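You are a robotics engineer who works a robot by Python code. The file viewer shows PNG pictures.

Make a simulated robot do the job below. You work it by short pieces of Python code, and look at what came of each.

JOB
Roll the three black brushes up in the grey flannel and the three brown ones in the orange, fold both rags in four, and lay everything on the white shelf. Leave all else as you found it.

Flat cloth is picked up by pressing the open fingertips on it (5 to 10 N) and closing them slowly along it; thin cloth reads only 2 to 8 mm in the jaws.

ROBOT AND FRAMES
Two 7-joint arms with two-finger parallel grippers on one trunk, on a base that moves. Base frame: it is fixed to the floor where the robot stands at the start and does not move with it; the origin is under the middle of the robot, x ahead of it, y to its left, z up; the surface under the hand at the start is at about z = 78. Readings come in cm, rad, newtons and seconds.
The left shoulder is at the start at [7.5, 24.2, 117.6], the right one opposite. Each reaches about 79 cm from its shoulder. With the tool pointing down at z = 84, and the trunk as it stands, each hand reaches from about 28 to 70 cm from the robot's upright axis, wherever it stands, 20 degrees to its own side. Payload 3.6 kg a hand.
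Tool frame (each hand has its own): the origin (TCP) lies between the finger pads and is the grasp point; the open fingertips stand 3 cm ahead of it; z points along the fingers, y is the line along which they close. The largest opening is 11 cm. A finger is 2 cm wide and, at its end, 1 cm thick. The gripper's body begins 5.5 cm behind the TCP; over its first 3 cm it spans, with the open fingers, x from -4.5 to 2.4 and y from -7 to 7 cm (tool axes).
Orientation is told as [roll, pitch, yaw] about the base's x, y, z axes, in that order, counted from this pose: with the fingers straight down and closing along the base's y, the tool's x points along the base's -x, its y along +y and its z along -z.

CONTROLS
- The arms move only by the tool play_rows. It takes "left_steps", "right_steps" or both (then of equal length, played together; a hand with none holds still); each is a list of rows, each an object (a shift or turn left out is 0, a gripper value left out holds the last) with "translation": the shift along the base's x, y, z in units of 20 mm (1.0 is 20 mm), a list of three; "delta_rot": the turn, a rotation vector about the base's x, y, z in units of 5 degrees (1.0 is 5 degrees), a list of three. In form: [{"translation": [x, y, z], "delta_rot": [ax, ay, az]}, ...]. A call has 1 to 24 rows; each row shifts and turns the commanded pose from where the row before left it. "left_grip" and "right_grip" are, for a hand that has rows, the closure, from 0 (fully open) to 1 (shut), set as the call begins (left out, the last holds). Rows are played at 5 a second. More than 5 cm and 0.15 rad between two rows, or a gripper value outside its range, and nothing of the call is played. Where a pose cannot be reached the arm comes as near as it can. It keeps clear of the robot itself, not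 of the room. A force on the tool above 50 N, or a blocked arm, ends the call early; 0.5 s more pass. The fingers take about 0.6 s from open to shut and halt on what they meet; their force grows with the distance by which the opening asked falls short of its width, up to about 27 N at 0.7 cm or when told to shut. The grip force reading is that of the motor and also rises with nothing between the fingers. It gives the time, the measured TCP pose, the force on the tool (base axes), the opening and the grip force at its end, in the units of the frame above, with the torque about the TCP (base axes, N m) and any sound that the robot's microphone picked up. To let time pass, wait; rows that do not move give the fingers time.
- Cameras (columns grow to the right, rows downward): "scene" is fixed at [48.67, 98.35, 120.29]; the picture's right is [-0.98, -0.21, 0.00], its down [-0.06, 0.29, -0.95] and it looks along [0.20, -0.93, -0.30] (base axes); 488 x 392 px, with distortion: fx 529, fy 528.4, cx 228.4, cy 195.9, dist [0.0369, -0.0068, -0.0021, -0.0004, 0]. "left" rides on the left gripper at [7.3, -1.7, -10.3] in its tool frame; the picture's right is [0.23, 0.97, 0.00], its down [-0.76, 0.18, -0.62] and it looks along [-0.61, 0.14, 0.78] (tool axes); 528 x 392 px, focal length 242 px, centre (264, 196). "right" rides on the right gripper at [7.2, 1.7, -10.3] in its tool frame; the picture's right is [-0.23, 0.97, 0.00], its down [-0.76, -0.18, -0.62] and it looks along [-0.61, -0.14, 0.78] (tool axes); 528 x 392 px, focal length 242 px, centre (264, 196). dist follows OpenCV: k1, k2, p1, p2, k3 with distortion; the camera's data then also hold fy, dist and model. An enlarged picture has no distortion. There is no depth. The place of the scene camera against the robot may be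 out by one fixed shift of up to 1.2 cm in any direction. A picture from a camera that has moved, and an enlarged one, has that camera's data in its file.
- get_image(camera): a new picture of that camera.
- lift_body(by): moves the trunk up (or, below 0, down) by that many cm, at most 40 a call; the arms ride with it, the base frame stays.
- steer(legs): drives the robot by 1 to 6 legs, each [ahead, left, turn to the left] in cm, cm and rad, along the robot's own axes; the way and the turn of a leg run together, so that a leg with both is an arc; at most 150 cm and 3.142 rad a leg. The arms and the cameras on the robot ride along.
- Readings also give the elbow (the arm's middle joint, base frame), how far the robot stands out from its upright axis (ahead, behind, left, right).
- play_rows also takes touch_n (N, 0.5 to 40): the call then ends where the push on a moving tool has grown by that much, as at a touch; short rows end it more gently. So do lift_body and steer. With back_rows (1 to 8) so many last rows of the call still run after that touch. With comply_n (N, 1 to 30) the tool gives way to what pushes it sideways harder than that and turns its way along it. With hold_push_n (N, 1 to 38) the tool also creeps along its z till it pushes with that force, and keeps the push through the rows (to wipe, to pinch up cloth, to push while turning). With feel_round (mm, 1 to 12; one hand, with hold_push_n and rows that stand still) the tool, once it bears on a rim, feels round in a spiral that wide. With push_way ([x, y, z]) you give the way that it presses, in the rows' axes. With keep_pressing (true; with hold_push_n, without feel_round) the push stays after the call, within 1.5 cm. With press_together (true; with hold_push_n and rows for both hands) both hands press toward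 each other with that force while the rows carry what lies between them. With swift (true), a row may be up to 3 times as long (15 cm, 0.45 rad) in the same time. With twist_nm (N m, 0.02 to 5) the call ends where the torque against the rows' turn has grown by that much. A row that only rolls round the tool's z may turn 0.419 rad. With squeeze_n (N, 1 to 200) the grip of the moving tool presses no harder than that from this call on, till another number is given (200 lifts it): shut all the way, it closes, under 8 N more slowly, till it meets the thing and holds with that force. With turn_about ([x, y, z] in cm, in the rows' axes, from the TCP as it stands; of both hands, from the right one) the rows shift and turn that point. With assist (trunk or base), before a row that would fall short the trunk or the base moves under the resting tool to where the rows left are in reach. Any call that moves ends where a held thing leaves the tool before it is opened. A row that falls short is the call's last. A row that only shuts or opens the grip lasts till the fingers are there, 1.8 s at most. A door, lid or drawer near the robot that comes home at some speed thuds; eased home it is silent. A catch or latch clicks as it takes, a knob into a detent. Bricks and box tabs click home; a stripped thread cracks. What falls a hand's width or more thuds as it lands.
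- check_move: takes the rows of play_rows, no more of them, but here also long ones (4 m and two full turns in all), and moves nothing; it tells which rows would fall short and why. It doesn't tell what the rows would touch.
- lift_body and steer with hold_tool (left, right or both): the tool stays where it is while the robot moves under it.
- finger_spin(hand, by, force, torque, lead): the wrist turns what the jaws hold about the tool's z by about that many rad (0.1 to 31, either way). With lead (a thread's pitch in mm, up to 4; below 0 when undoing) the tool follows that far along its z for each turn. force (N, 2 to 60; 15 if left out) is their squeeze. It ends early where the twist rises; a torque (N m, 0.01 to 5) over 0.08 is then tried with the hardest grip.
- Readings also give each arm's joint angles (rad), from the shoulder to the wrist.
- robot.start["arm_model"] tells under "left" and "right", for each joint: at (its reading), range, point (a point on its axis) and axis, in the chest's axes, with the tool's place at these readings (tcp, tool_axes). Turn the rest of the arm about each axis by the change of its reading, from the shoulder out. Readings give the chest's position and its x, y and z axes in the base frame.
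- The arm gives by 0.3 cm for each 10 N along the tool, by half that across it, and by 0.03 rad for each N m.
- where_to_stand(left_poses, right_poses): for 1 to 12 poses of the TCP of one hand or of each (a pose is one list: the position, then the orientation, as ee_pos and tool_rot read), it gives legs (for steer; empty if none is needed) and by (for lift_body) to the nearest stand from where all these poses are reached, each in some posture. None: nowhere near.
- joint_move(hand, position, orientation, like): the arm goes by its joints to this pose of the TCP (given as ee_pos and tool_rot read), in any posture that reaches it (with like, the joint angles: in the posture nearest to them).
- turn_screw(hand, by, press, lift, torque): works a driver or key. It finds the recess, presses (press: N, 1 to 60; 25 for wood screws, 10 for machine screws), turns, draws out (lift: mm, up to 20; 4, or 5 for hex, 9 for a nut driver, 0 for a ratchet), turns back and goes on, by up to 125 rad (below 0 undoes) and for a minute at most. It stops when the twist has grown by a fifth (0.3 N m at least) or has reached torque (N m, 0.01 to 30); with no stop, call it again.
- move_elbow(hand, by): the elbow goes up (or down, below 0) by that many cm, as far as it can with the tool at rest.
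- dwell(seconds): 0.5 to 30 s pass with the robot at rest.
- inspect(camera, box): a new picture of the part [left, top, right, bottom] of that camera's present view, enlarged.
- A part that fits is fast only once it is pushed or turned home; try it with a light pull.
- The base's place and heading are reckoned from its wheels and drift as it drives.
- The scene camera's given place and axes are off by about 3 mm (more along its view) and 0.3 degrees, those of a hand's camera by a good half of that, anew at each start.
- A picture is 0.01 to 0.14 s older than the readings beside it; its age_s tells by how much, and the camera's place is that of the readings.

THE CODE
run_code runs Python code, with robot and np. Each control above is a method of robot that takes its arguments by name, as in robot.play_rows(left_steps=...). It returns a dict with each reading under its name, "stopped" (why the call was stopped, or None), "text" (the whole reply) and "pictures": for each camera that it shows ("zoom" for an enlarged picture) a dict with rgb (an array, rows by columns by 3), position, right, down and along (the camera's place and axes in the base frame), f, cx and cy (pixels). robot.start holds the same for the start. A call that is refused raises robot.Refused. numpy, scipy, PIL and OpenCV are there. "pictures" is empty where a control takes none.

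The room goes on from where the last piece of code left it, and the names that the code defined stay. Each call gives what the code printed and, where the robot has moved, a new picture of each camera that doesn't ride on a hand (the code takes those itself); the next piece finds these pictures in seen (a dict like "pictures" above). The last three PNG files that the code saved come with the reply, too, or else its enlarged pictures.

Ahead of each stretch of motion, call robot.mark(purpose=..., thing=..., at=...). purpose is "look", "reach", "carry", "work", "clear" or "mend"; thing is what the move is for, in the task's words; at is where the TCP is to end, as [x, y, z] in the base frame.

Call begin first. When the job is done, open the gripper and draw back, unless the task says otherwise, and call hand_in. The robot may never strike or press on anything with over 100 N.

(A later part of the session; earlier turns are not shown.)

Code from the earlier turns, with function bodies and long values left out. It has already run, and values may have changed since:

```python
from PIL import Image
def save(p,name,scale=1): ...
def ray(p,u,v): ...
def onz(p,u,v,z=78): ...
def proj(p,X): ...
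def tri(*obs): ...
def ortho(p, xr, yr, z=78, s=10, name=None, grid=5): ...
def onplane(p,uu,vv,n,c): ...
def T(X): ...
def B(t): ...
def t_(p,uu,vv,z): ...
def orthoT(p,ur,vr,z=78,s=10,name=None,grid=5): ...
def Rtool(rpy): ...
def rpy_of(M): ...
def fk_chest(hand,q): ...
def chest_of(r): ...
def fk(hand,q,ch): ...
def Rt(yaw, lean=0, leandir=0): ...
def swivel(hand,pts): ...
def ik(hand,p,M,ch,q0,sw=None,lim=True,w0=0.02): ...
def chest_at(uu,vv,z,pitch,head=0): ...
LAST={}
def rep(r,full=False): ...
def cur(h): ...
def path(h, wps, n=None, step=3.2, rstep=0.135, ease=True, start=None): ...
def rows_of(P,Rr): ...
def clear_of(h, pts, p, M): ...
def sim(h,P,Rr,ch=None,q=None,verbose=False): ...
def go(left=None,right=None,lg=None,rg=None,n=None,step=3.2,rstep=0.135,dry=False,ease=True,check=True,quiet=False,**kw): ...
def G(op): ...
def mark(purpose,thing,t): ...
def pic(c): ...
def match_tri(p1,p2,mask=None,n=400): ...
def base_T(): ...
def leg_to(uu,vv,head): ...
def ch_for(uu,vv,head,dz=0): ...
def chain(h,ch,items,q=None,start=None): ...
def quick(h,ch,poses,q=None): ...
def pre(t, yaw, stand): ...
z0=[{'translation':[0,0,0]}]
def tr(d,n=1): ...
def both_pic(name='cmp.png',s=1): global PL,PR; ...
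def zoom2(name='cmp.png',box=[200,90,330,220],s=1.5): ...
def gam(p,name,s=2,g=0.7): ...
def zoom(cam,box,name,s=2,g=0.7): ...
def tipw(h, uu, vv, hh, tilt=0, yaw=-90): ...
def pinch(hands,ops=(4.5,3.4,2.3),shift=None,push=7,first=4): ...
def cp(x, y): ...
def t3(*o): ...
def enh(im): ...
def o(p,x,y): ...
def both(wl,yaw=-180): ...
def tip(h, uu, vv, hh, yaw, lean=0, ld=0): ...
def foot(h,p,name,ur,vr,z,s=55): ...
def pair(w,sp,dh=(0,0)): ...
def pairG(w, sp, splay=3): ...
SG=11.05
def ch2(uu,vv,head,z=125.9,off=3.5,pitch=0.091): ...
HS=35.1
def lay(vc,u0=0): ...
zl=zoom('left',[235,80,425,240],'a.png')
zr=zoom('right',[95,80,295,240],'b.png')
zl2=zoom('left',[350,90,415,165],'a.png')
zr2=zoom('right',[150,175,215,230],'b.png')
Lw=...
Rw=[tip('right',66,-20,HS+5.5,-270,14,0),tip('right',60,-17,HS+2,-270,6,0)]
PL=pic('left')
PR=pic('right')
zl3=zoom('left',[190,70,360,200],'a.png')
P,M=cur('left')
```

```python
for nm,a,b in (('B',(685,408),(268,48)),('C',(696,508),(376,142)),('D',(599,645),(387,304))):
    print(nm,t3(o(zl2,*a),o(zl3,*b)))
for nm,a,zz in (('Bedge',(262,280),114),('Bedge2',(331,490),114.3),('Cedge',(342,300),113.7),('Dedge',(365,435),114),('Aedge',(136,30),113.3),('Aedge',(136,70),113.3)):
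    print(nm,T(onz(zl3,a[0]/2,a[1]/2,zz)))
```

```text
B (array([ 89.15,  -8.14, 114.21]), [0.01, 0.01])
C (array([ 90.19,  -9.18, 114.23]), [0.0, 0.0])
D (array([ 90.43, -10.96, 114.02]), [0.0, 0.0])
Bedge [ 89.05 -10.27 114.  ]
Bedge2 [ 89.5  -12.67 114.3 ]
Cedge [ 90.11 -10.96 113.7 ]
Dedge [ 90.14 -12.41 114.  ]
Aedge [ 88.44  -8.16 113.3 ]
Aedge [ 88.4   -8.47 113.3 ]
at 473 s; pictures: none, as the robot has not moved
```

```python
w=[tip('left',89.9,-12.5,HS+0.9,-105,38,-15)]
mark('work','red rag',tip('left',89.9,-9.7,HS+0.4,-105,38,-15)[0])
go(left=w,n=2,quiet=True)
r=robot.play_rows(left_steps=z0*4,hold_push_n=5,push_way=[0,0,-1]);LAST['r']=r;rep(r)
PL=pic('left');Image.fromarray(PL['rgb']).resize((1056,784),Image.LANCZOS).save('a.png')
```

```text
t 475.3 stopped: None
  left T [ 88.06 -12.08 116.71] rot [  38.27    0.11 -104.99] F [-0.9, 0.5, 3.4] op 0.0 gf 18.5 elb [ 60.52  14.86 129.9 ] q [ 1.81 -0.15 -1.67  0.66  1.63 -1.38 -0.27]
  right T [ 59.71 -17.02 117.92] rot [-6.02 -0.17 90.04] F [-0.4, -0.3, -0.1] op 1.7 gf 0.0 elb [ 40.25 -39.85 132.81] q [ 1.93  0.69 -1.54  1.95 -2.04  1.99  1.93]
  base [20.56, 10.46, -0.145] chest [ 25.22   7.43 125.92] pitch 0.09 out [72.0, 30.0, 30.0, 48.0]
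   left_mean force : [0.26, 0.2, 2.28]
   right_mean force : [-0.29, -0.13, -0.09]
   left joints allow a turn about the tool's z of : [2.618, -3.316]
at 475 s; pictures: scene, a.png
```

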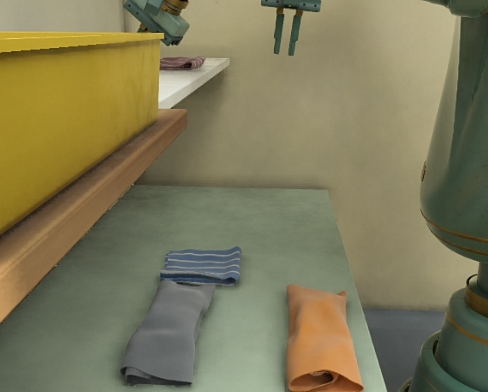

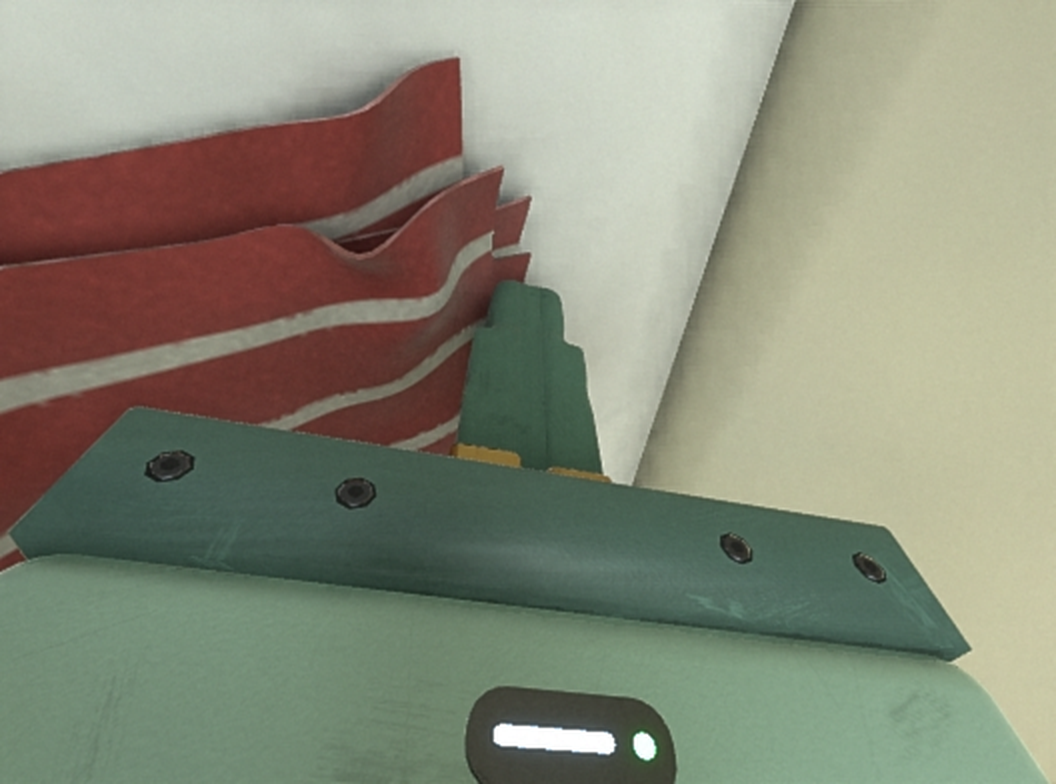

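```python
r=robot.play_rows(left_steps=z0*1+tr([0,3.0,0],5),hold_push_n=5,push_way=[0,0,-1]);LAST['r']=r;rep(r)
PL=pic('left');Image.fromarray(PL['rgb']).resize((1056,784),Image.LANCZOS).save('a.png')
orthoT(PL,(82,94),(-17,-2),113.8,55,'b.png',1)
```

```text
t 476.9 stopped: None
  left T [ 88.02  -9.14 116.71] rot [  38.22   -0.4  -105.16] F [-0.5, -1.1, 3.7] op 0.0 gf 18.6 elb [ 62.43  19.17 130.5 ] q [ 1.82 -0.01 -1.67  0.89  1.62 -1.4  -0.18]
  right T [ 59.69 -17.04 117.93] rot [-6.02 -0.17 90.04] F [-0.3, -0.3, -0.2] op 1.7 gf 0.0 elb [ 40.25 -39.85 132.81] q [ 1.93  0.69 -1.54  1.95 -2.04  1.99  1.93]
  base [20.56, 10.46, -0.145] chest [ 25.21   7.42 125.92] pitch 0.09 out [71.0, 30.0, 30.0, 48.0]
   left joints allow a turn about the tool's z of : [2.793, -3.142]
at 477 s; pictures: scene, a.png, b.png
```

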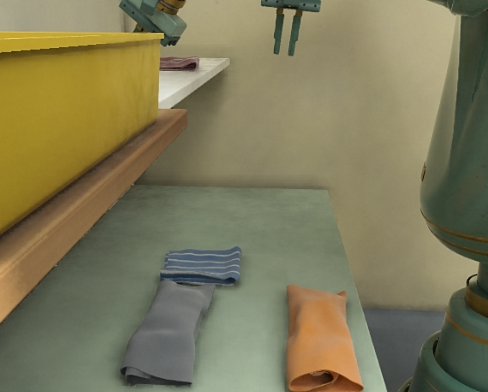

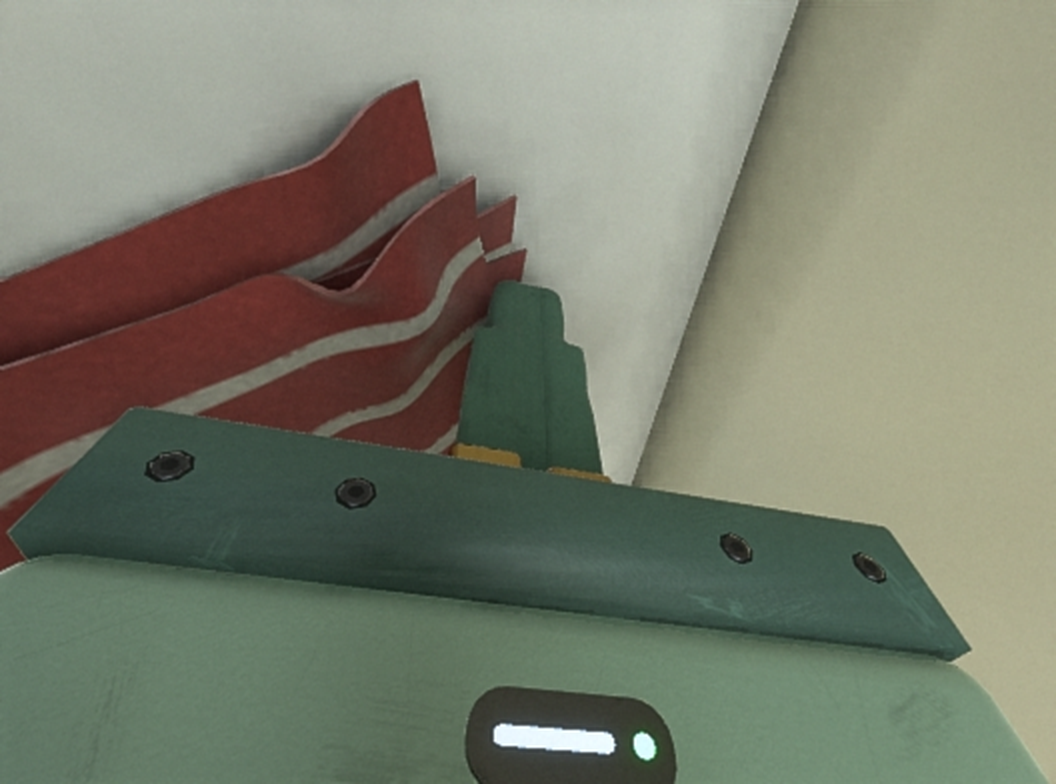

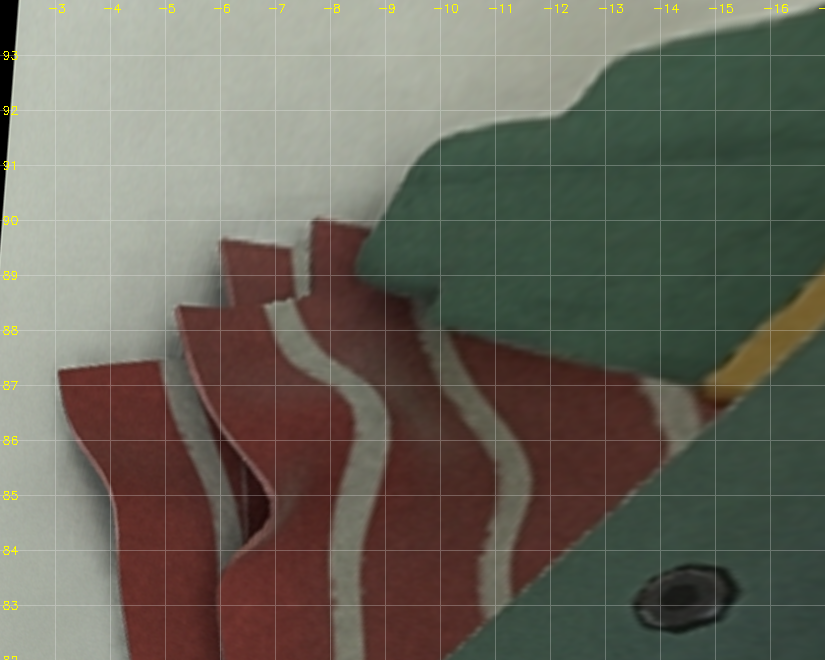

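```python
mark('work','red rag',T(cur('left')[0])+np.array([0.5,-3.8,0]))
r=robot.play_rows(left_steps=tr([0.5,-3.8,0],5),hold_push_n=5,push_way=[0,0,-1]);LAST['r']=r;rep(r)
PL=pic('left')
orthoT(PL,(80,94),(-19,-3),113.8,50,'b.png',1)
```

```text
t 478.4 stopped: None
  left T [ 88.57 -12.75 116.68] rot [  37.99   -0.17 -105.05] F [-0.3, 1.9, 5.6] op 0.0 gf 18.5 elb [ 59.29  12.89 129.39] q [ 1.79 -0.23 -1.63  0.5   1.63 -1.36 -0.36]
  right T [ 59.67 -17.01 117.95] rot [-6.02 -0.06 90.04] F [-0.4, -0.4, -0.2] op 1.7 gf 0.1 elb [ 40.25 -39.85 132.81] q [ 1.93  0.69 -1.54  1.95 -2.04  1.99  1.93]
  base [20.56, 10.46, -0.145] chest [ 25.21   7.47 125.9 ] pitch 0.09 out [72.0, 30.0, 31.0, 48.0]
   left joints allow a turn about the tool's z of : [2.618, -3.316]
at 478 s; pictures: scene, b.png
```

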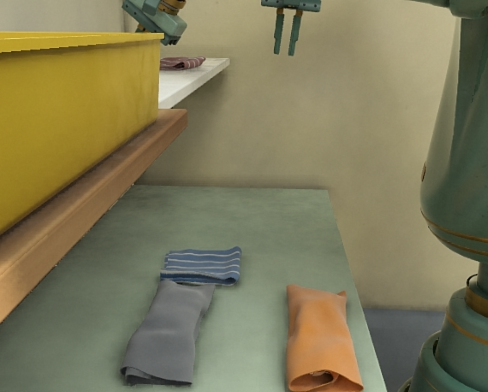

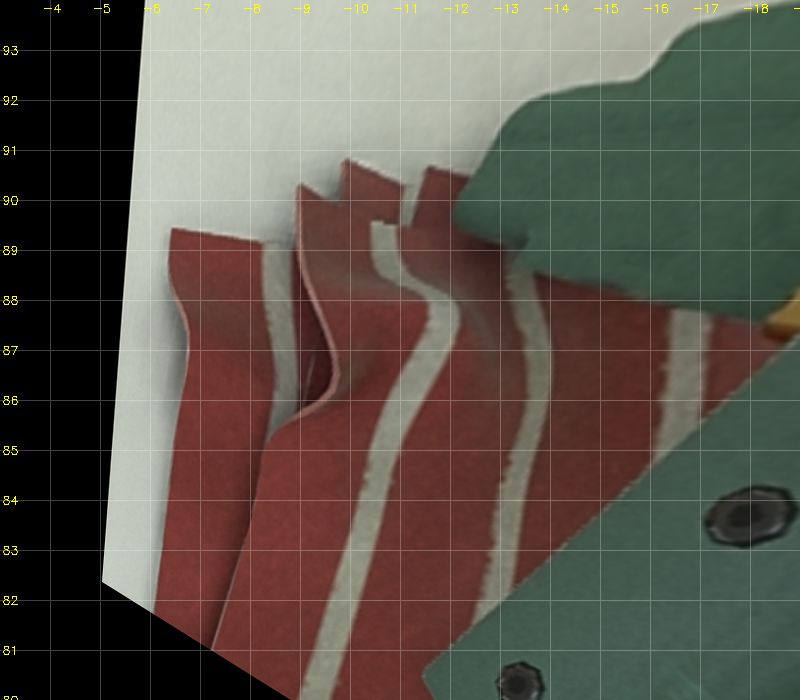

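```python
g=pairG([(60.5,-1,HS-1,-90,8,0),(59.5,1.5,20,-90,4,0),(63.5,2.5,8,-90,4,0),(68.3,2.5,3.6,-90,5,0)],SG)
Lw=[tip('left',89.5,-12.8,HS+3.6,-105,38,-15),tip('left',78,-5,HS+7.5,-97,27,-8),tip('left',66,2,HS+5,-92,14,0)]+g['left']
Rw=g['right']
for h,w in (('left',Lw),('right',Rw)):
    sm,k=path(h,w);print(h,k)
go(left=Lw,right=Rw,dry=2)
```

```text
left 24
right 15
rows 24
[ 88.57 -12.75 116.68] [ 1.79 -0.24 -1.63  0.49  1.63 -1.36 -0.37] elb [ 59.17  12.78 129.32] sw 97 e 0.00 shelf 3.4 wall 38.5
[ 88.21 -12.58 118.39] [ 1.82 -0.22 -1.62  0.53  1.65 -1.4  -0.35] elb [ 59.34  13.26 130.29] sw 97 e 0.00 shelf 5.1 wall 38.7
[ 86.96 -11.88 120.43] [ 1.86 -0.17 -1.61  0.64  1.7  -1.5  -0.25] elb [ 59.95  14.72 131.74] sw 97 e 0.00 shelf 7.3 wall 39.3
[ 84.84 -10.45 121.81] [ 1.91 -0.08 -1.61  0.82  1.78 -1.61 -0.1 ] elb [ 60.86  17.14 133.24] sw 99 e 0.00 shelf 9.1 wall 40.7
[ 82.14  -8.55 122.9 ] [ 1.96  0.01 -1.62  1.02  1.89 -1.71  0.06] elb [ 61.55  19.95 134.91] sw 101 e 0.00 shelf 10.5 wall 42.5
[ 79.23  -6.53 123.59] [ 2.02  0.09 -1.65  1.2   2.   -1.78  0.21] elb [ 61.8   22.54 136.55] sw 103 e 0.00 shelf 11.6 wall 44.5
[ 76.49  -4.71 123.82] [ 2.07  0.16 -1.67  1.34  2.09 -1.82  0.33] elb [ 61.73  24.59 137.93] sw 106 e 0.00 shelf 12.6 wall 46.3
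[ 73.79  -3.01 123.65] [ 2.11  0.21 -1.69  1.46  2.19 -1.84  0.42] elb [ 61.55  26.36 139.  ] sw 108 e 0.00 shelf 13.7 wall 47.9
[ 70.99  -1.3  123.21] [ 2.15  0.26 -1.71  1.58  2.27 -1.85  0.5 ] elb [ 61.29  28.05 139.91] sw 109 e 0.00 shelf 14.8 wall 49.3
[ 68.25   0.32 122.56] [ 2.18  0.3  -1.72  1.69  2.34 -1.84  0.58] elb [ 61.01  29.54 140.59] sw 111 e 0.00 shelf 14.9 wall 50.6
[ 65.75   1.74 121.75] [ 2.2   0.34 -1.74  1.79  2.4  -1.83  0.64] elb [ 60.79  30.72 141.  ] sw 112 e 0.00 shelf 14.4 wall 51.8
[ 63.36   2.93 120.36] [ 2.2   0.38 -1.74  1.9   2.4  -1.78  0.69] elb [ 60.9   32.07 140.71] sw 111 e 0.00 shelf 13.8 wall 53.2
[ 61.1    3.98 117.92] [ 2.16  0.42 -1.74  2.01  2.35 -1.72  0.75] elb [ 61.37  33.22 139.61] sw 110 e 0.00 shelf 12.6 wall 54.6
[ 60.03   4.78 115.25] [ 2.11  0.46 -1.75  2.09  2.28 -1.66  0.78] elb [ 62.05  34.09 137.9 ] sw 109 e 0.00 shelf 11.0 wall 55.8
[ 59.71   5.42 112.41] [ 2.05  0.48 -1.78  2.13  2.2  -1.62  0.8 ] elb [ 62.7   34.46 136.1 ] sw 107 e 0.00 shelf 9.3 wall 56.4
[ 59.47   6.01 109.28] [ 1.97  0.49 -1.81  2.16  2.11 -1.59  0.81] elb [ 63.33  34.74 133.98] sw 106 e 0.00 shelf 8.0 wall 57.0
[ 59.32   6.53 106.02] [ 1.89  0.5  -1.84  2.17  2.01 -1.56  0.81] elb [ 63.84  34.98 131.65] sw 105 e 0.00 shelf 7.3 wall 57.5
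[ 59.28   7.   102.8 ] [ 1.82  0.51 -1.88  2.17  1.91 -1.53  0.8 ] elb [ 64.16  35.21 129.29] sw 104 e 0.00 shelf 6.0 wall 58.0
[59.44  7.41 99.72] [ 1.74  0.52 -1.91  2.15  1.81 -1.5   0.79] elb [ 64.31  35.41 127.02] sw 103 e 0.00 shelf 4.5 wall 58.4
[60.15  7.72 96.57] [ 1.66  0.52 -1.93  2.1   1.72 -1.46  0.75] elb [ 64.29  35.59 124.75] sw 102 e 0.00 shelf 3.4 wall 58.7
[61.28  7.95 93.5 ] [ 1.59  0.53 -1.95  2.03  1.64 -1.42  0.69] elb [ 64.13  35.71 122.63] sw 101 e 0.00 shelf 3.0 wall 58.9
[62.66  8.12 90.67] [ 1.52  0.52 -1.96  1.95  1.58 -1.38  0.62] elb [ 63.89  35.69 120.78] sw 101 e 0.00 shelf 3.1 wall 59.1
[64.27  8.23 88.22] [ 1.47  0.51 -1.96  1.86  1.54 -1.33  0.54] elb [ 63.64  35.5  119.28] sw 101 e 0.00 shelf 3.4 wall 59.2
[66.68  8.22 86.1 ] [ 1.43  0.5  -1.95  1.73  1.52 -1.28  0.44] elb [ 63.42  35.01 118.02] sw 101 e 0.00 shelf 3.6 wall 59.2
[68.04  8.18 85.13] [ 1.41  0.48 -1.94  1.66  1.52 -1.25  0.38] elb [ 63.32  34.65 117.44] sw 101 e 0.00 shelf 3.4 wall 59.2
left sim: err 0.00 shelf 3.0 wall 38.5 end q [ 1.41  0.48 -1.94  1.66  1.52 -1.25  0.38] elb [ 63.32  34.65 117.44] sw 101
[ 59.67 -17.01 117.95] [ 1.93  0.68 -1.54  1.95 -2.04  1.99  1.92] elb [ 40.26 -39.79 132.86] sw 93 e 0.00 shelf 13.0 wall 8.7
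[ 59.74 -15.77 117.92] [ 1.93  0.65 -1.53  1.95 -2.04  1.99  1.96] elb [ 40.99 -39.17 132.83] sw 93 e 0.00 shelf 12.9 wall 9.3
[ 59.89 -13.35 117.65] [ 1.91  0.59 -1.51  1.95 -2.05  1.97  2.02] elb [ 42.41 -37.88 132.66] sw 93 e 0.00 shelf 12.7 wall 10.6
[ 60.01 -11.12 117.18] [ 1.89  0.54 -1.5   1.94 -2.06  1.96  2.08] elb [ 43.69 -36.61 132.33] sw 92 e 0.00 shelf 12.3 wall 11.9
[ 60.09  -9.2  116.55] [ 1.87  0.49 -1.49  1.94 -2.07  1.94  2.13] elb [ 44.76 -35.48 131.88] sw 92 e 0.00 shelf 11.8 wall 13.0
[ 60.12  -7.7  115.8 ] [ 1.84  0.45 -1.49  1.94 -2.09  1.92  2.18] elb [ 45.56 -34.61 131.33] sw 92 e 0.00 shelf 11.3 wall 13.9
[ 60.09  -6.74 115.  ] [ 1.82  0.43 -1.49  1.95 -2.11  1.91  2.21] elb [ 46.03 -34.13 130.72] sw 91 e 0.00 shelf 10.8 wall 14.4
[ 60.    -6.2  113.95] [ 1.8   0.42 -1.49  1.95 -2.12  1.89  2.23] elb [ 46.39 -33.78 130.09] sw 91 e 0.00 shelf 10.1 wall 14.7
[ 59.86  -5.76 112.43] [ 1.77  0.41 -1.51  1.95 -2.14  1.88  2.25] elb [ 46.71 -33.51 129.17] sw 91 e 0.00 shelf 9.2 wall 15.0
[ 59.71  -5.39 110.56] [ 1.73  0.4  -1.53  1.96 -2.16  1.85  2.28] elb [ 46.98 -33.28 128.02] sw 91 e 0.00 shelf 8.3 wall 15.2
[ 59.56  -5.08 108.44] [ 1.69  0.39 -1.55  1.96 -2.19  1.83  2.3 ] elb [ 47.2  -33.07 126.73] sw 90 e 0.00 shelf 7.6 wall 15.4
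[ 59.43  -4.81 106.21] [ 1.65  0.38 -1.58  1.95 -2.22  1.8   2.32] elb [ 47.35 -32.85 125.36] sw 90 e 0.00 shelf 7.3 wall 15.6
[ 59.33  -4.56 103.99] [ 1.61  0.37 -1.6   1.94 -2.25  1.77  2.33] elb [ 47.45 -32.59 123.99] sw 90 e 0.00 shelf 7.3 wall 15.9
[ 59.29  -4.32 101.88] [ 1.57  0.36 -1.63  1.93 -2.28  1.74  2.34] elb [ 47.53 -32.28 122.71] sw 89 e 0.00 shelf 7.5 wall 16.2
[59.33 -4.07 99.98] [ 1.53  0.35 -1.65  1.91 -2.31  1.71  2.35] elb [ 47.58 -31.93 121.55] sw 89 e 0.00 shelf 7.9 wall 16.6
[59.6  -3.85 98.07] [ 1.49  0.34 -1.67  1.87 -2.33  1.68  2.36] elb [ 47.6  -31.53 120.4 ] sw 88 e 0.00 shelf 8.5 wall 17.0
[60.07 -3.67 96.14] [ 1.46  0.32 -1.69  1.83 -2.35  1.65  2.35] elb [ 47.62 -31.05 119.26] sw 88 e 0.00 shelf 9.3 wall 17.5
[60.7  -3.51 94.24] [ 1.42  0.3  -1.7   1.78 -2.37  1.61  2.34] elb [ 47.63 -30.49 118.16] sw 88 e 0.00 shelf 9.1 wall 18.0
[61.46 -3.39 92.39] [ 1.39  0.28 -1.71  1.72 -2.38  1.58  2.32] elb [ 47.65 -29.84 117.11] sw 87 e 0.00 shelf 8.4 wall 18.7
[62.3  -3.28 90.65] [ 1.36  0.26 -1.72  1.65 -2.39  1.54  2.3 ] elb [ 47.66 -29.13 116.13] sw 87 e 0.00 shelf 7.6 wall 19.4
[63.17 -3.19 89.04] [ 1.33  0.24 -1.73  1.58 -2.39  1.51  2.28] elb [ 47.69 -28.36 115.25] sw 87 e 0.00 shelf 7.1 wall 20.1
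[64.21 -3.13 87.59] [ 1.3   0.21 -1.73  1.5  -2.38  1.48  2.25] elb [ 47.73 -27.52 114.45] sw 86 e 0.00 shelf 6.7 wall 21.0
[65.6  -3.13 86.25] [ 1.28  0.18 -1.73  1.41 -2.37  1.44  2.21] elb [ 47.84 -26.48 113.75] sw 86 e 0.00 shelf 6.2 wall 22.0
[67.2  -3.16 85.01] [ 1.26  0.14 -1.72  1.3  -2.36  1.41  2.16] elb [ 47.99 -25.21 113.13] sw 86 e 0.00 shelf 5.8 wall 23.3
[68.04 -3.18 84.43] [ 1.25  0.11 -1.72  1.23 -2.35  1.39  2.13] elb [ 48.08 -24.49 112.84] sw 85 e 0.00 shelf 5.7 wall 24.0
right sim: err 0.00 shelf 5.7 wall 8.7 end q [ 1.25  0.11 -1.72  1.23 -2.35  1.39  2.13] elb [ 48.08 -24.49 112.84] sw 85
check: every row is in reach
at 478 s; pictures: scene
```

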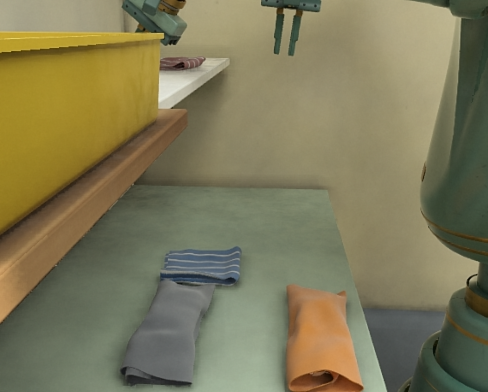

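```python
g=pairG([(60.5,-1,HS+0,-90,8,0),(59.5,1.5,20,-90,4,0),(63.5,2.5,8,-90,4,0),(68.0,2.5,3.6,-90,5,0)],SG)
Lw=[tip('left',89.5,-12.8,HS+3.6,-105,38,-15),tip('left',78,-5,HS+7.5,-97,27,-8),tip('left',66,2,HS+5,-92,14,0),g['left'][0]]
Rw=[tip('right',60,-11,HS+0,-270,7,0)]
mark('clear','red rag',Lw[-1][0])
r=go(left=Lw,right=Rw,quiet=True)
PL1=pic('left')
if not r['stopped']:
    mark('reach','blue rag',g['left'][-1][0])
    r=go(left=g['left'][1:2],right=g['right'][1:2],lg=G(4.4),rg=G(4.4),ease=False)
both_pic()
```

```text
t 483.3 stopped: None
  left T [ 59.34   7.16 101.54] rot [  3.9   -2.81 -89.87] F [-0.2, -0.5, 0.2] op 4.45 gf 0.0 elb [ 64.35  35.36 127.59] q [ 1.77  0.52 -1.86  2.17  1.89 -1.55  0.82]
  right T [ 59.22  -4.1  100.84] rot [-4.41 -3.32 90.33] F [-0.3, -0.1, -0.3] op 4.39 gf 0.0 elb [ 47.66 -32.26 121.99] q [ 1.56  0.36 -1.64  1.93 -2.29  1.72  2.36]
  base [20.56, 10.46, -0.145] chest [ 25.38   7.42 125.52] pitch 0.094 out [45.0, 30.0, 44.0, 38.0]
   left joints allow a turn about the tool's z of : [4.014, -2.269]
   right joints allow a turn about the tool's z of : [1.047, -5.585]
at 483 s; pictures: scene, cmp.png
```

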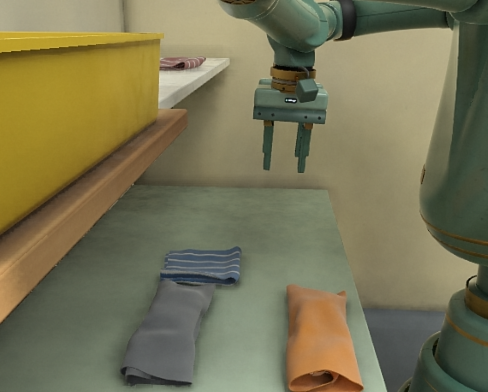

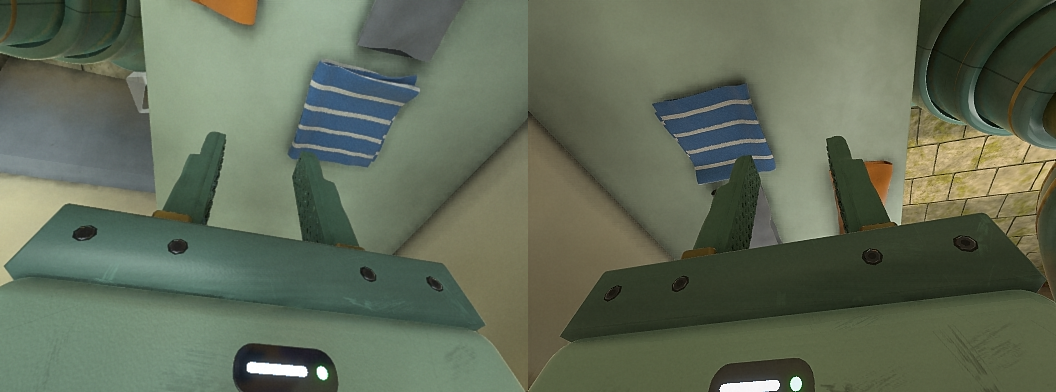

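```python
zl=zoom('left',[275,45,435,175],'a.png'); zr=zoom('right',[110,70,270,200],'b.png')
orthoT(zl,(63,85),(-8,14),79.2,30,'c1.png',2);orthoT(zr,(63,85),(-8,14),78.6,30,'c2.png',2)
Image.fromarray(np.hstack([np.array(Image.open(n).convert('RGB')) for n in ('c1.png','c2.png')])).save('c.png')
zs=zoom('scene',[150,235,255,295],'a.png');zl=zoom('left',[275,45,435,175],'b.png');Image.open('c.png').save('c.png')
```

```text
at 483 s; pictures: a.png, b.png, c.png
```

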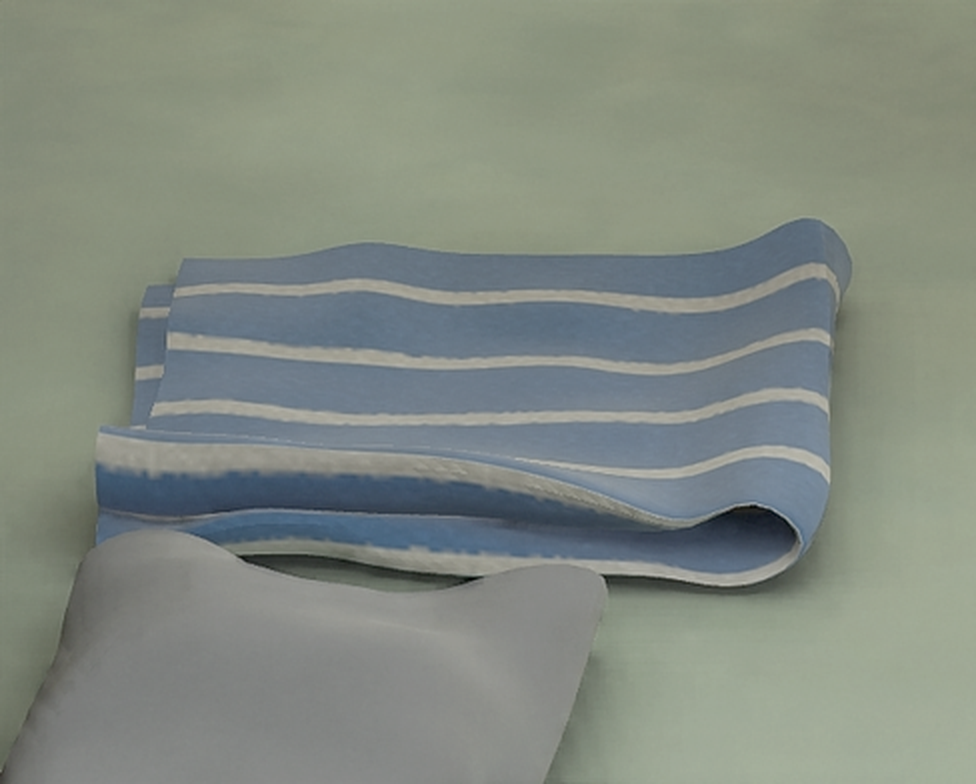

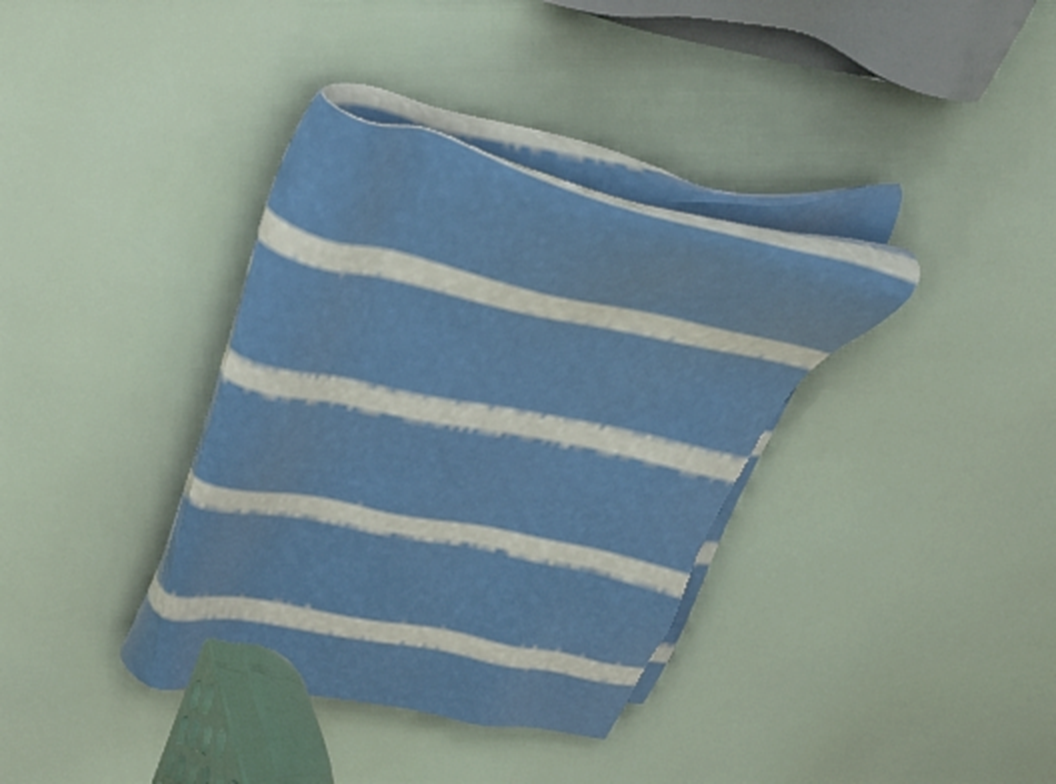

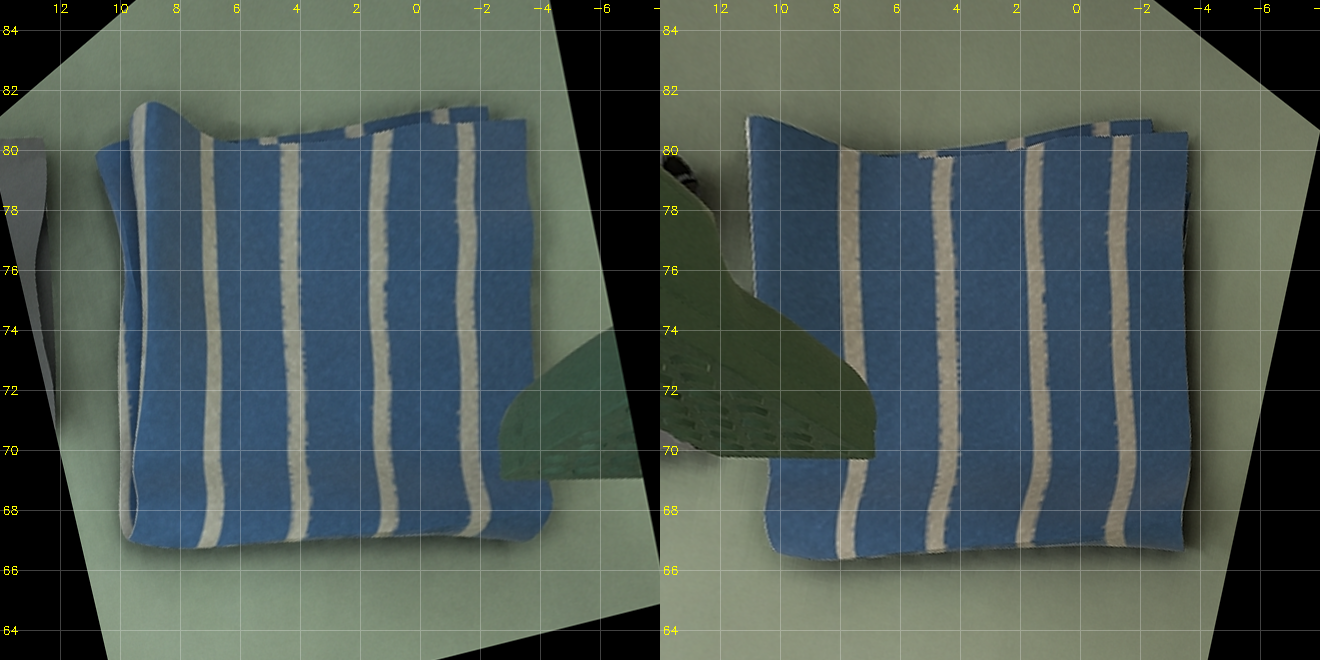

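```python
g=pairG([(63.5,3.1,8,-90,4,0),(67.8,3.2,3.4,-90,5,0),(68.3,3.2,1.5,-90,5,0)],SG)
mark('reach','blue rag',g['left'][-1][0])
r=go(**g)
both_pic(s=1.4)
foot('left',PL,'a.png',(63,75),(2,14),79.2);foot('right',PR,'b.png',(63,75),(-8,4),78.6)
Image.fromarray(np.hstack([np.array(Image.open(n).convert('RGB')) for n in ('a.png','b.png')])).save('c.png')
import os;os.remove('a.png');os.remove('b.png')
```

```text
t 485.4 stopped: None
  left T [68.    8.83 83.14] rot [  4.7   -2.81 -90.27] F [-0.3, 0.0, -0.7] op 4.45 gf 0.0 elb [ 62.79  35.05 115.61] q [ 1.34  0.49 -1.91  1.63  1.48 -1.25  0.35]
  right T [68.04 -2.46 82.37] rot [-4.81 -2.69 90.44] F [-0.9, -0.4, -0.2] op 4.39 gf 0.1 elb [ 48.06 -23.13 111.78] q [ 1.22  0.07 -1.73  1.16 -2.35  1.35  2.12]
  base [20.56, 10.46, -0.145] chest [ 25.23   7.45 125.87] pitch 0.091 out [53.0, 30.0, 44.0, 30.0]
   left joints allow a turn about the tool's z of : [3.316, -2.618]
   right joints allow a turn about the tool's z of : [1.047, -5.236]
at 485 s; pictures: scene, cmp.png, c.png
```

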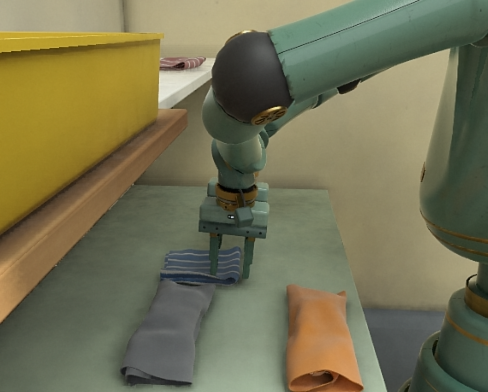

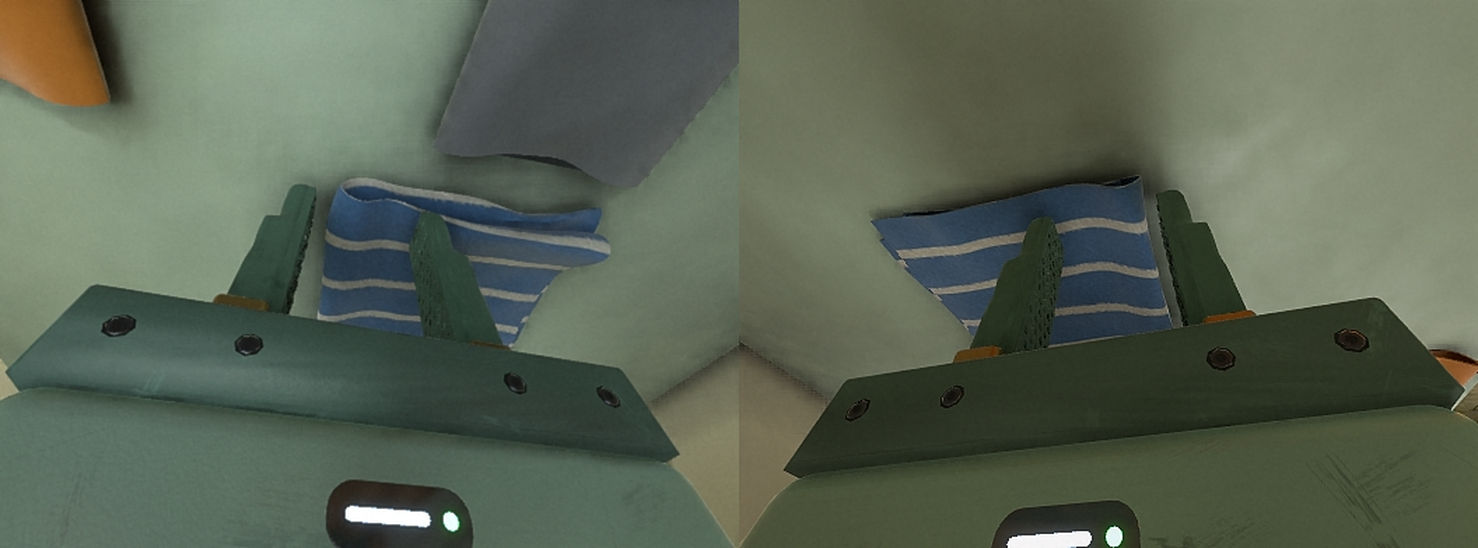

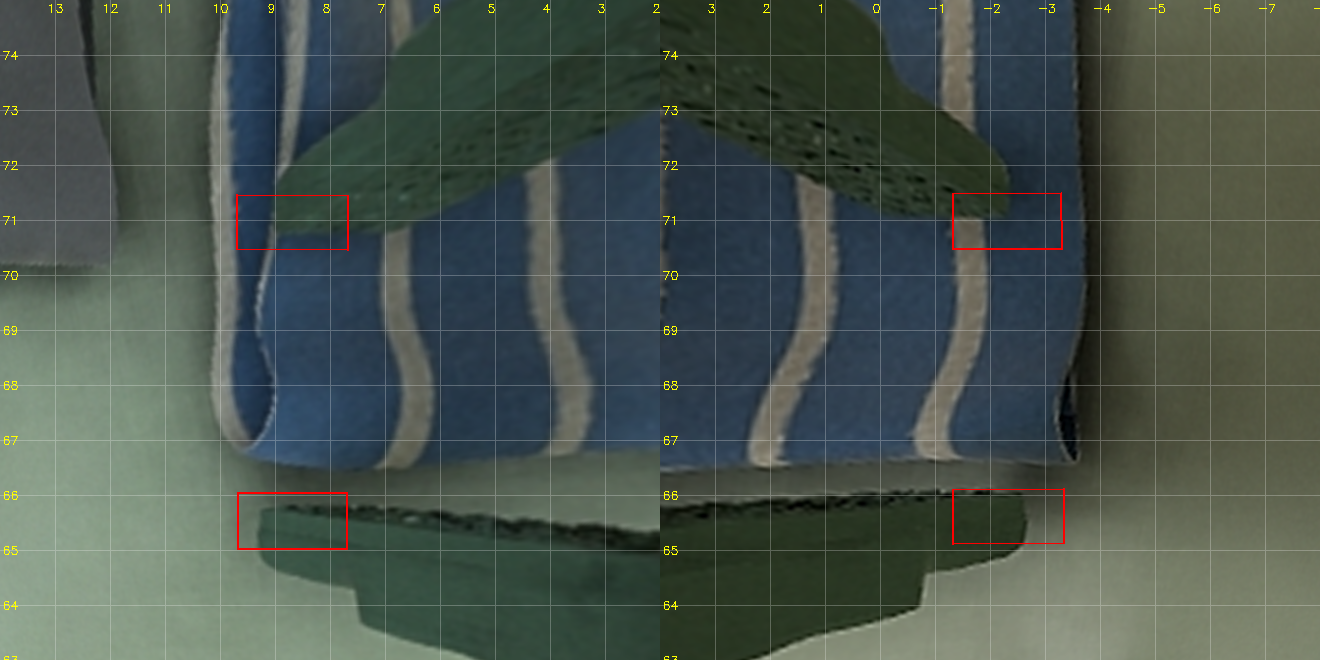

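```python
r=robot.play_rows(left_steps=tr([0.15,0,-0.8],1)+z0*4,right_steps=tr([0.1,0,-0.8],1)+z0*4,hold_push_n=6);LAST['r']=r
print([(h,round(r[h+'_ee_pos'][2],2),r[h+'_force']) for h in ('left','right')])
r=pinch(('left','right'),ops=(3.4,2.3),push=6,first=0)
zoom2('cmp.png',box=[190,90,370,230],s=1.4)
```

```text
[('left', 81.6, [0.5, 1.4, 7.5]), ('right', 80.86, [-1.6, -1.9, 9.3])]
t 489.5 stopped: None
  left T [68.22  8.84 81.54] rot [  4.7   -3.09 -90.55] F [-2.2, 1.3, 6.7] op 2.14 gf 2.9 elb [ 62.47  34.79 114.61] q [ 1.3   0.48 -1.9   1.58  1.45 -1.22  0.31]
  right T [68.28 -2.38 80.89] rot [-5.33 -2.81 90.21] F [0.9, -0.2, 4.6] op 2.24 gf 2.5 elb [ 47.72 -22.39 110.91] q [ 1.19  0.05 -1.73  1.1  -2.35  1.32  2.12]
  base [20.56, 10.46, -0.145] chest [ 25.19   7.46 125.83] pitch 0.09 out [53.0, 30.0, 44.0, 30.0]
   left_mean force : [-1.18, 0.77, 6.35]
   right_mean force : [0.72, -0.42, 5.47]
   left joints allow a turn about the tool's z of : [3.316, -2.618]
   right joints allow a turn about the tool's z of : [1.047, -5.236]
at 490 s; pictures: scene, cmp.png
```

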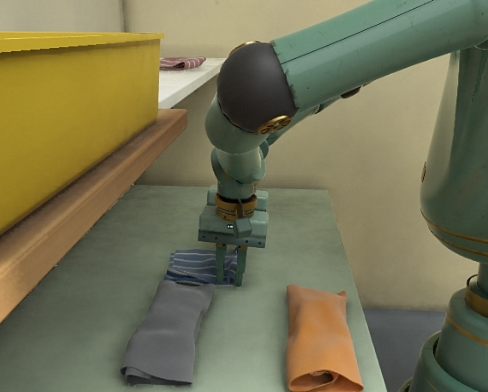

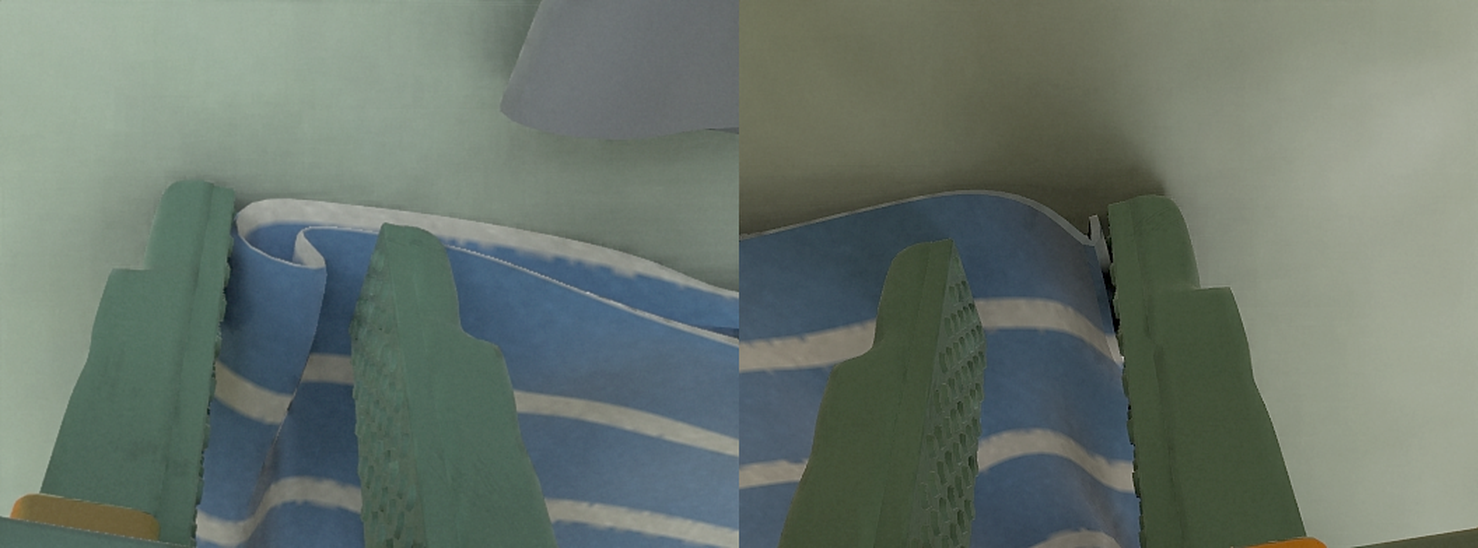

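```python
r=pinch(('left','right'),ops=(1.3,0),push=6,first=0)
zoom2('cmp.png',box=[190,90,370,230],s=1.4)
```

```text
t 496.6 stopped: None
  left T [68.18  8.78 81.58] rot [  5.21  -3.15 -90.67] F [-1.4, 0.4, 4.2] op 1.05 gf 21.1 elb [ 62.45  34.77 114.59] q [ 1.3   0.48 -1.91  1.59  1.44 -1.22  0.33]
  right T [68.33 -2.34 80.96] rot [-5.21 -2.69 90.21] F [-1.1, -0.5, 3.9] op 0.58 gf 5.4 elb [ 47.85 -22.18 111.01] q [ 1.19  0.04 -1.73  1.1  -2.35  1.32  2.11]
  base [20.56, 10.46, -0.145] chest [ 25.21   7.45 125.83] pitch 0.091 out [53.0, 30.0, 44.0, 30.0]
   left_mean force : [-1.34, 0.38, 4.18]
   right_mean force : [-1.13, -0.64, 3.88]
   left joints allow a turn about the tool's z of : [3.316, -2.618]
   right joints allow a turn about the tool's z of : [1.047, -5.236]
at 497 s; pictures: scene, cmp.png
```

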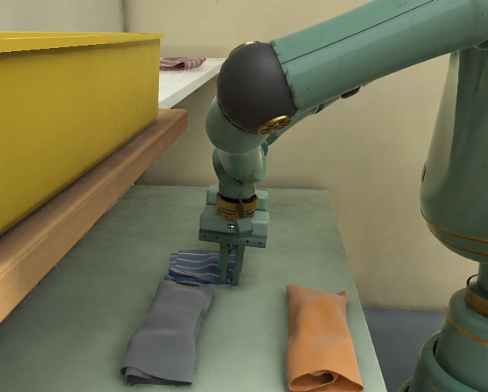

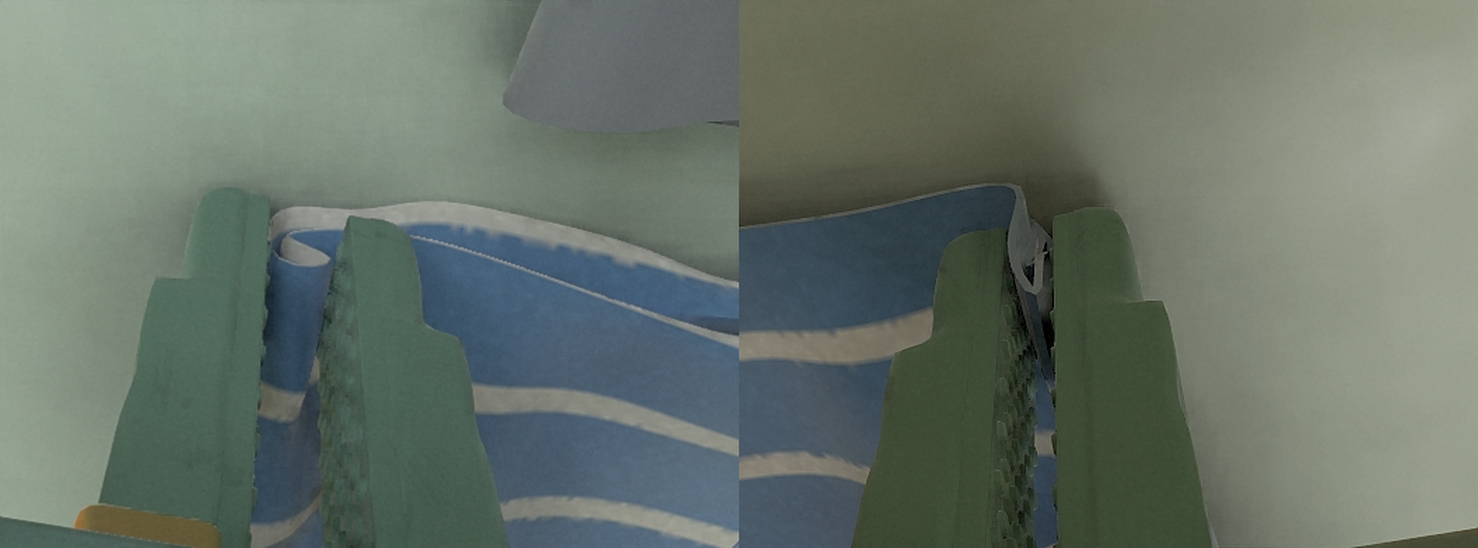

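```python
g=pairG([(67.2,3.2,3,-90,6,0),(63.5,3.2,9.5,-90,6,0),(60,3.0,17,-90,5,0),(59.5,2.9,22,-90,5,0)],SG)
mark('carry','blue rag',pairG(lay(2.7),SG)['left'][-1][0])
r=go(**g,step=2.4)
both_pic(s=1.4)
zs=zoom('scene',[210,110,330,250],'a.png')
```

```text
t 500.0 stopped: None
  left T [ 59.29   8.6  103.45] rot [  5.21  -3.21 -90.27] F [-0.1, -0.5, 0.0] op 0.34 gf 26.7 elb [ 63.94  37.21 128.59] q [ 1.79  0.58 -1.83  2.23  1.91 -1.59  0.83]
  right T [ 59.23  -2.83 102.6 ] rot [-4.98 -2.98 90.16] F [-0.6, 0.2, 0.2] op 0.48 gf 2.6 elb [ 48.31 -31.24 122.91] q [ 1.57  0.32 -1.61  1.93 -2.29  1.77  2.37]
  base [20.56, 10.46, -0.145] chest [ 25.29   7.45 125.82] pitch 0.091 out [44.0, 30.0, 46.0, 36.0]
   left joints allow a turn about the tool's z of : [4.014, -2.269]
   right joints allow a turn about the tool's z of : [1.047, -5.585]
at 501 s; pictures: scene, cmp.png, a.png
```

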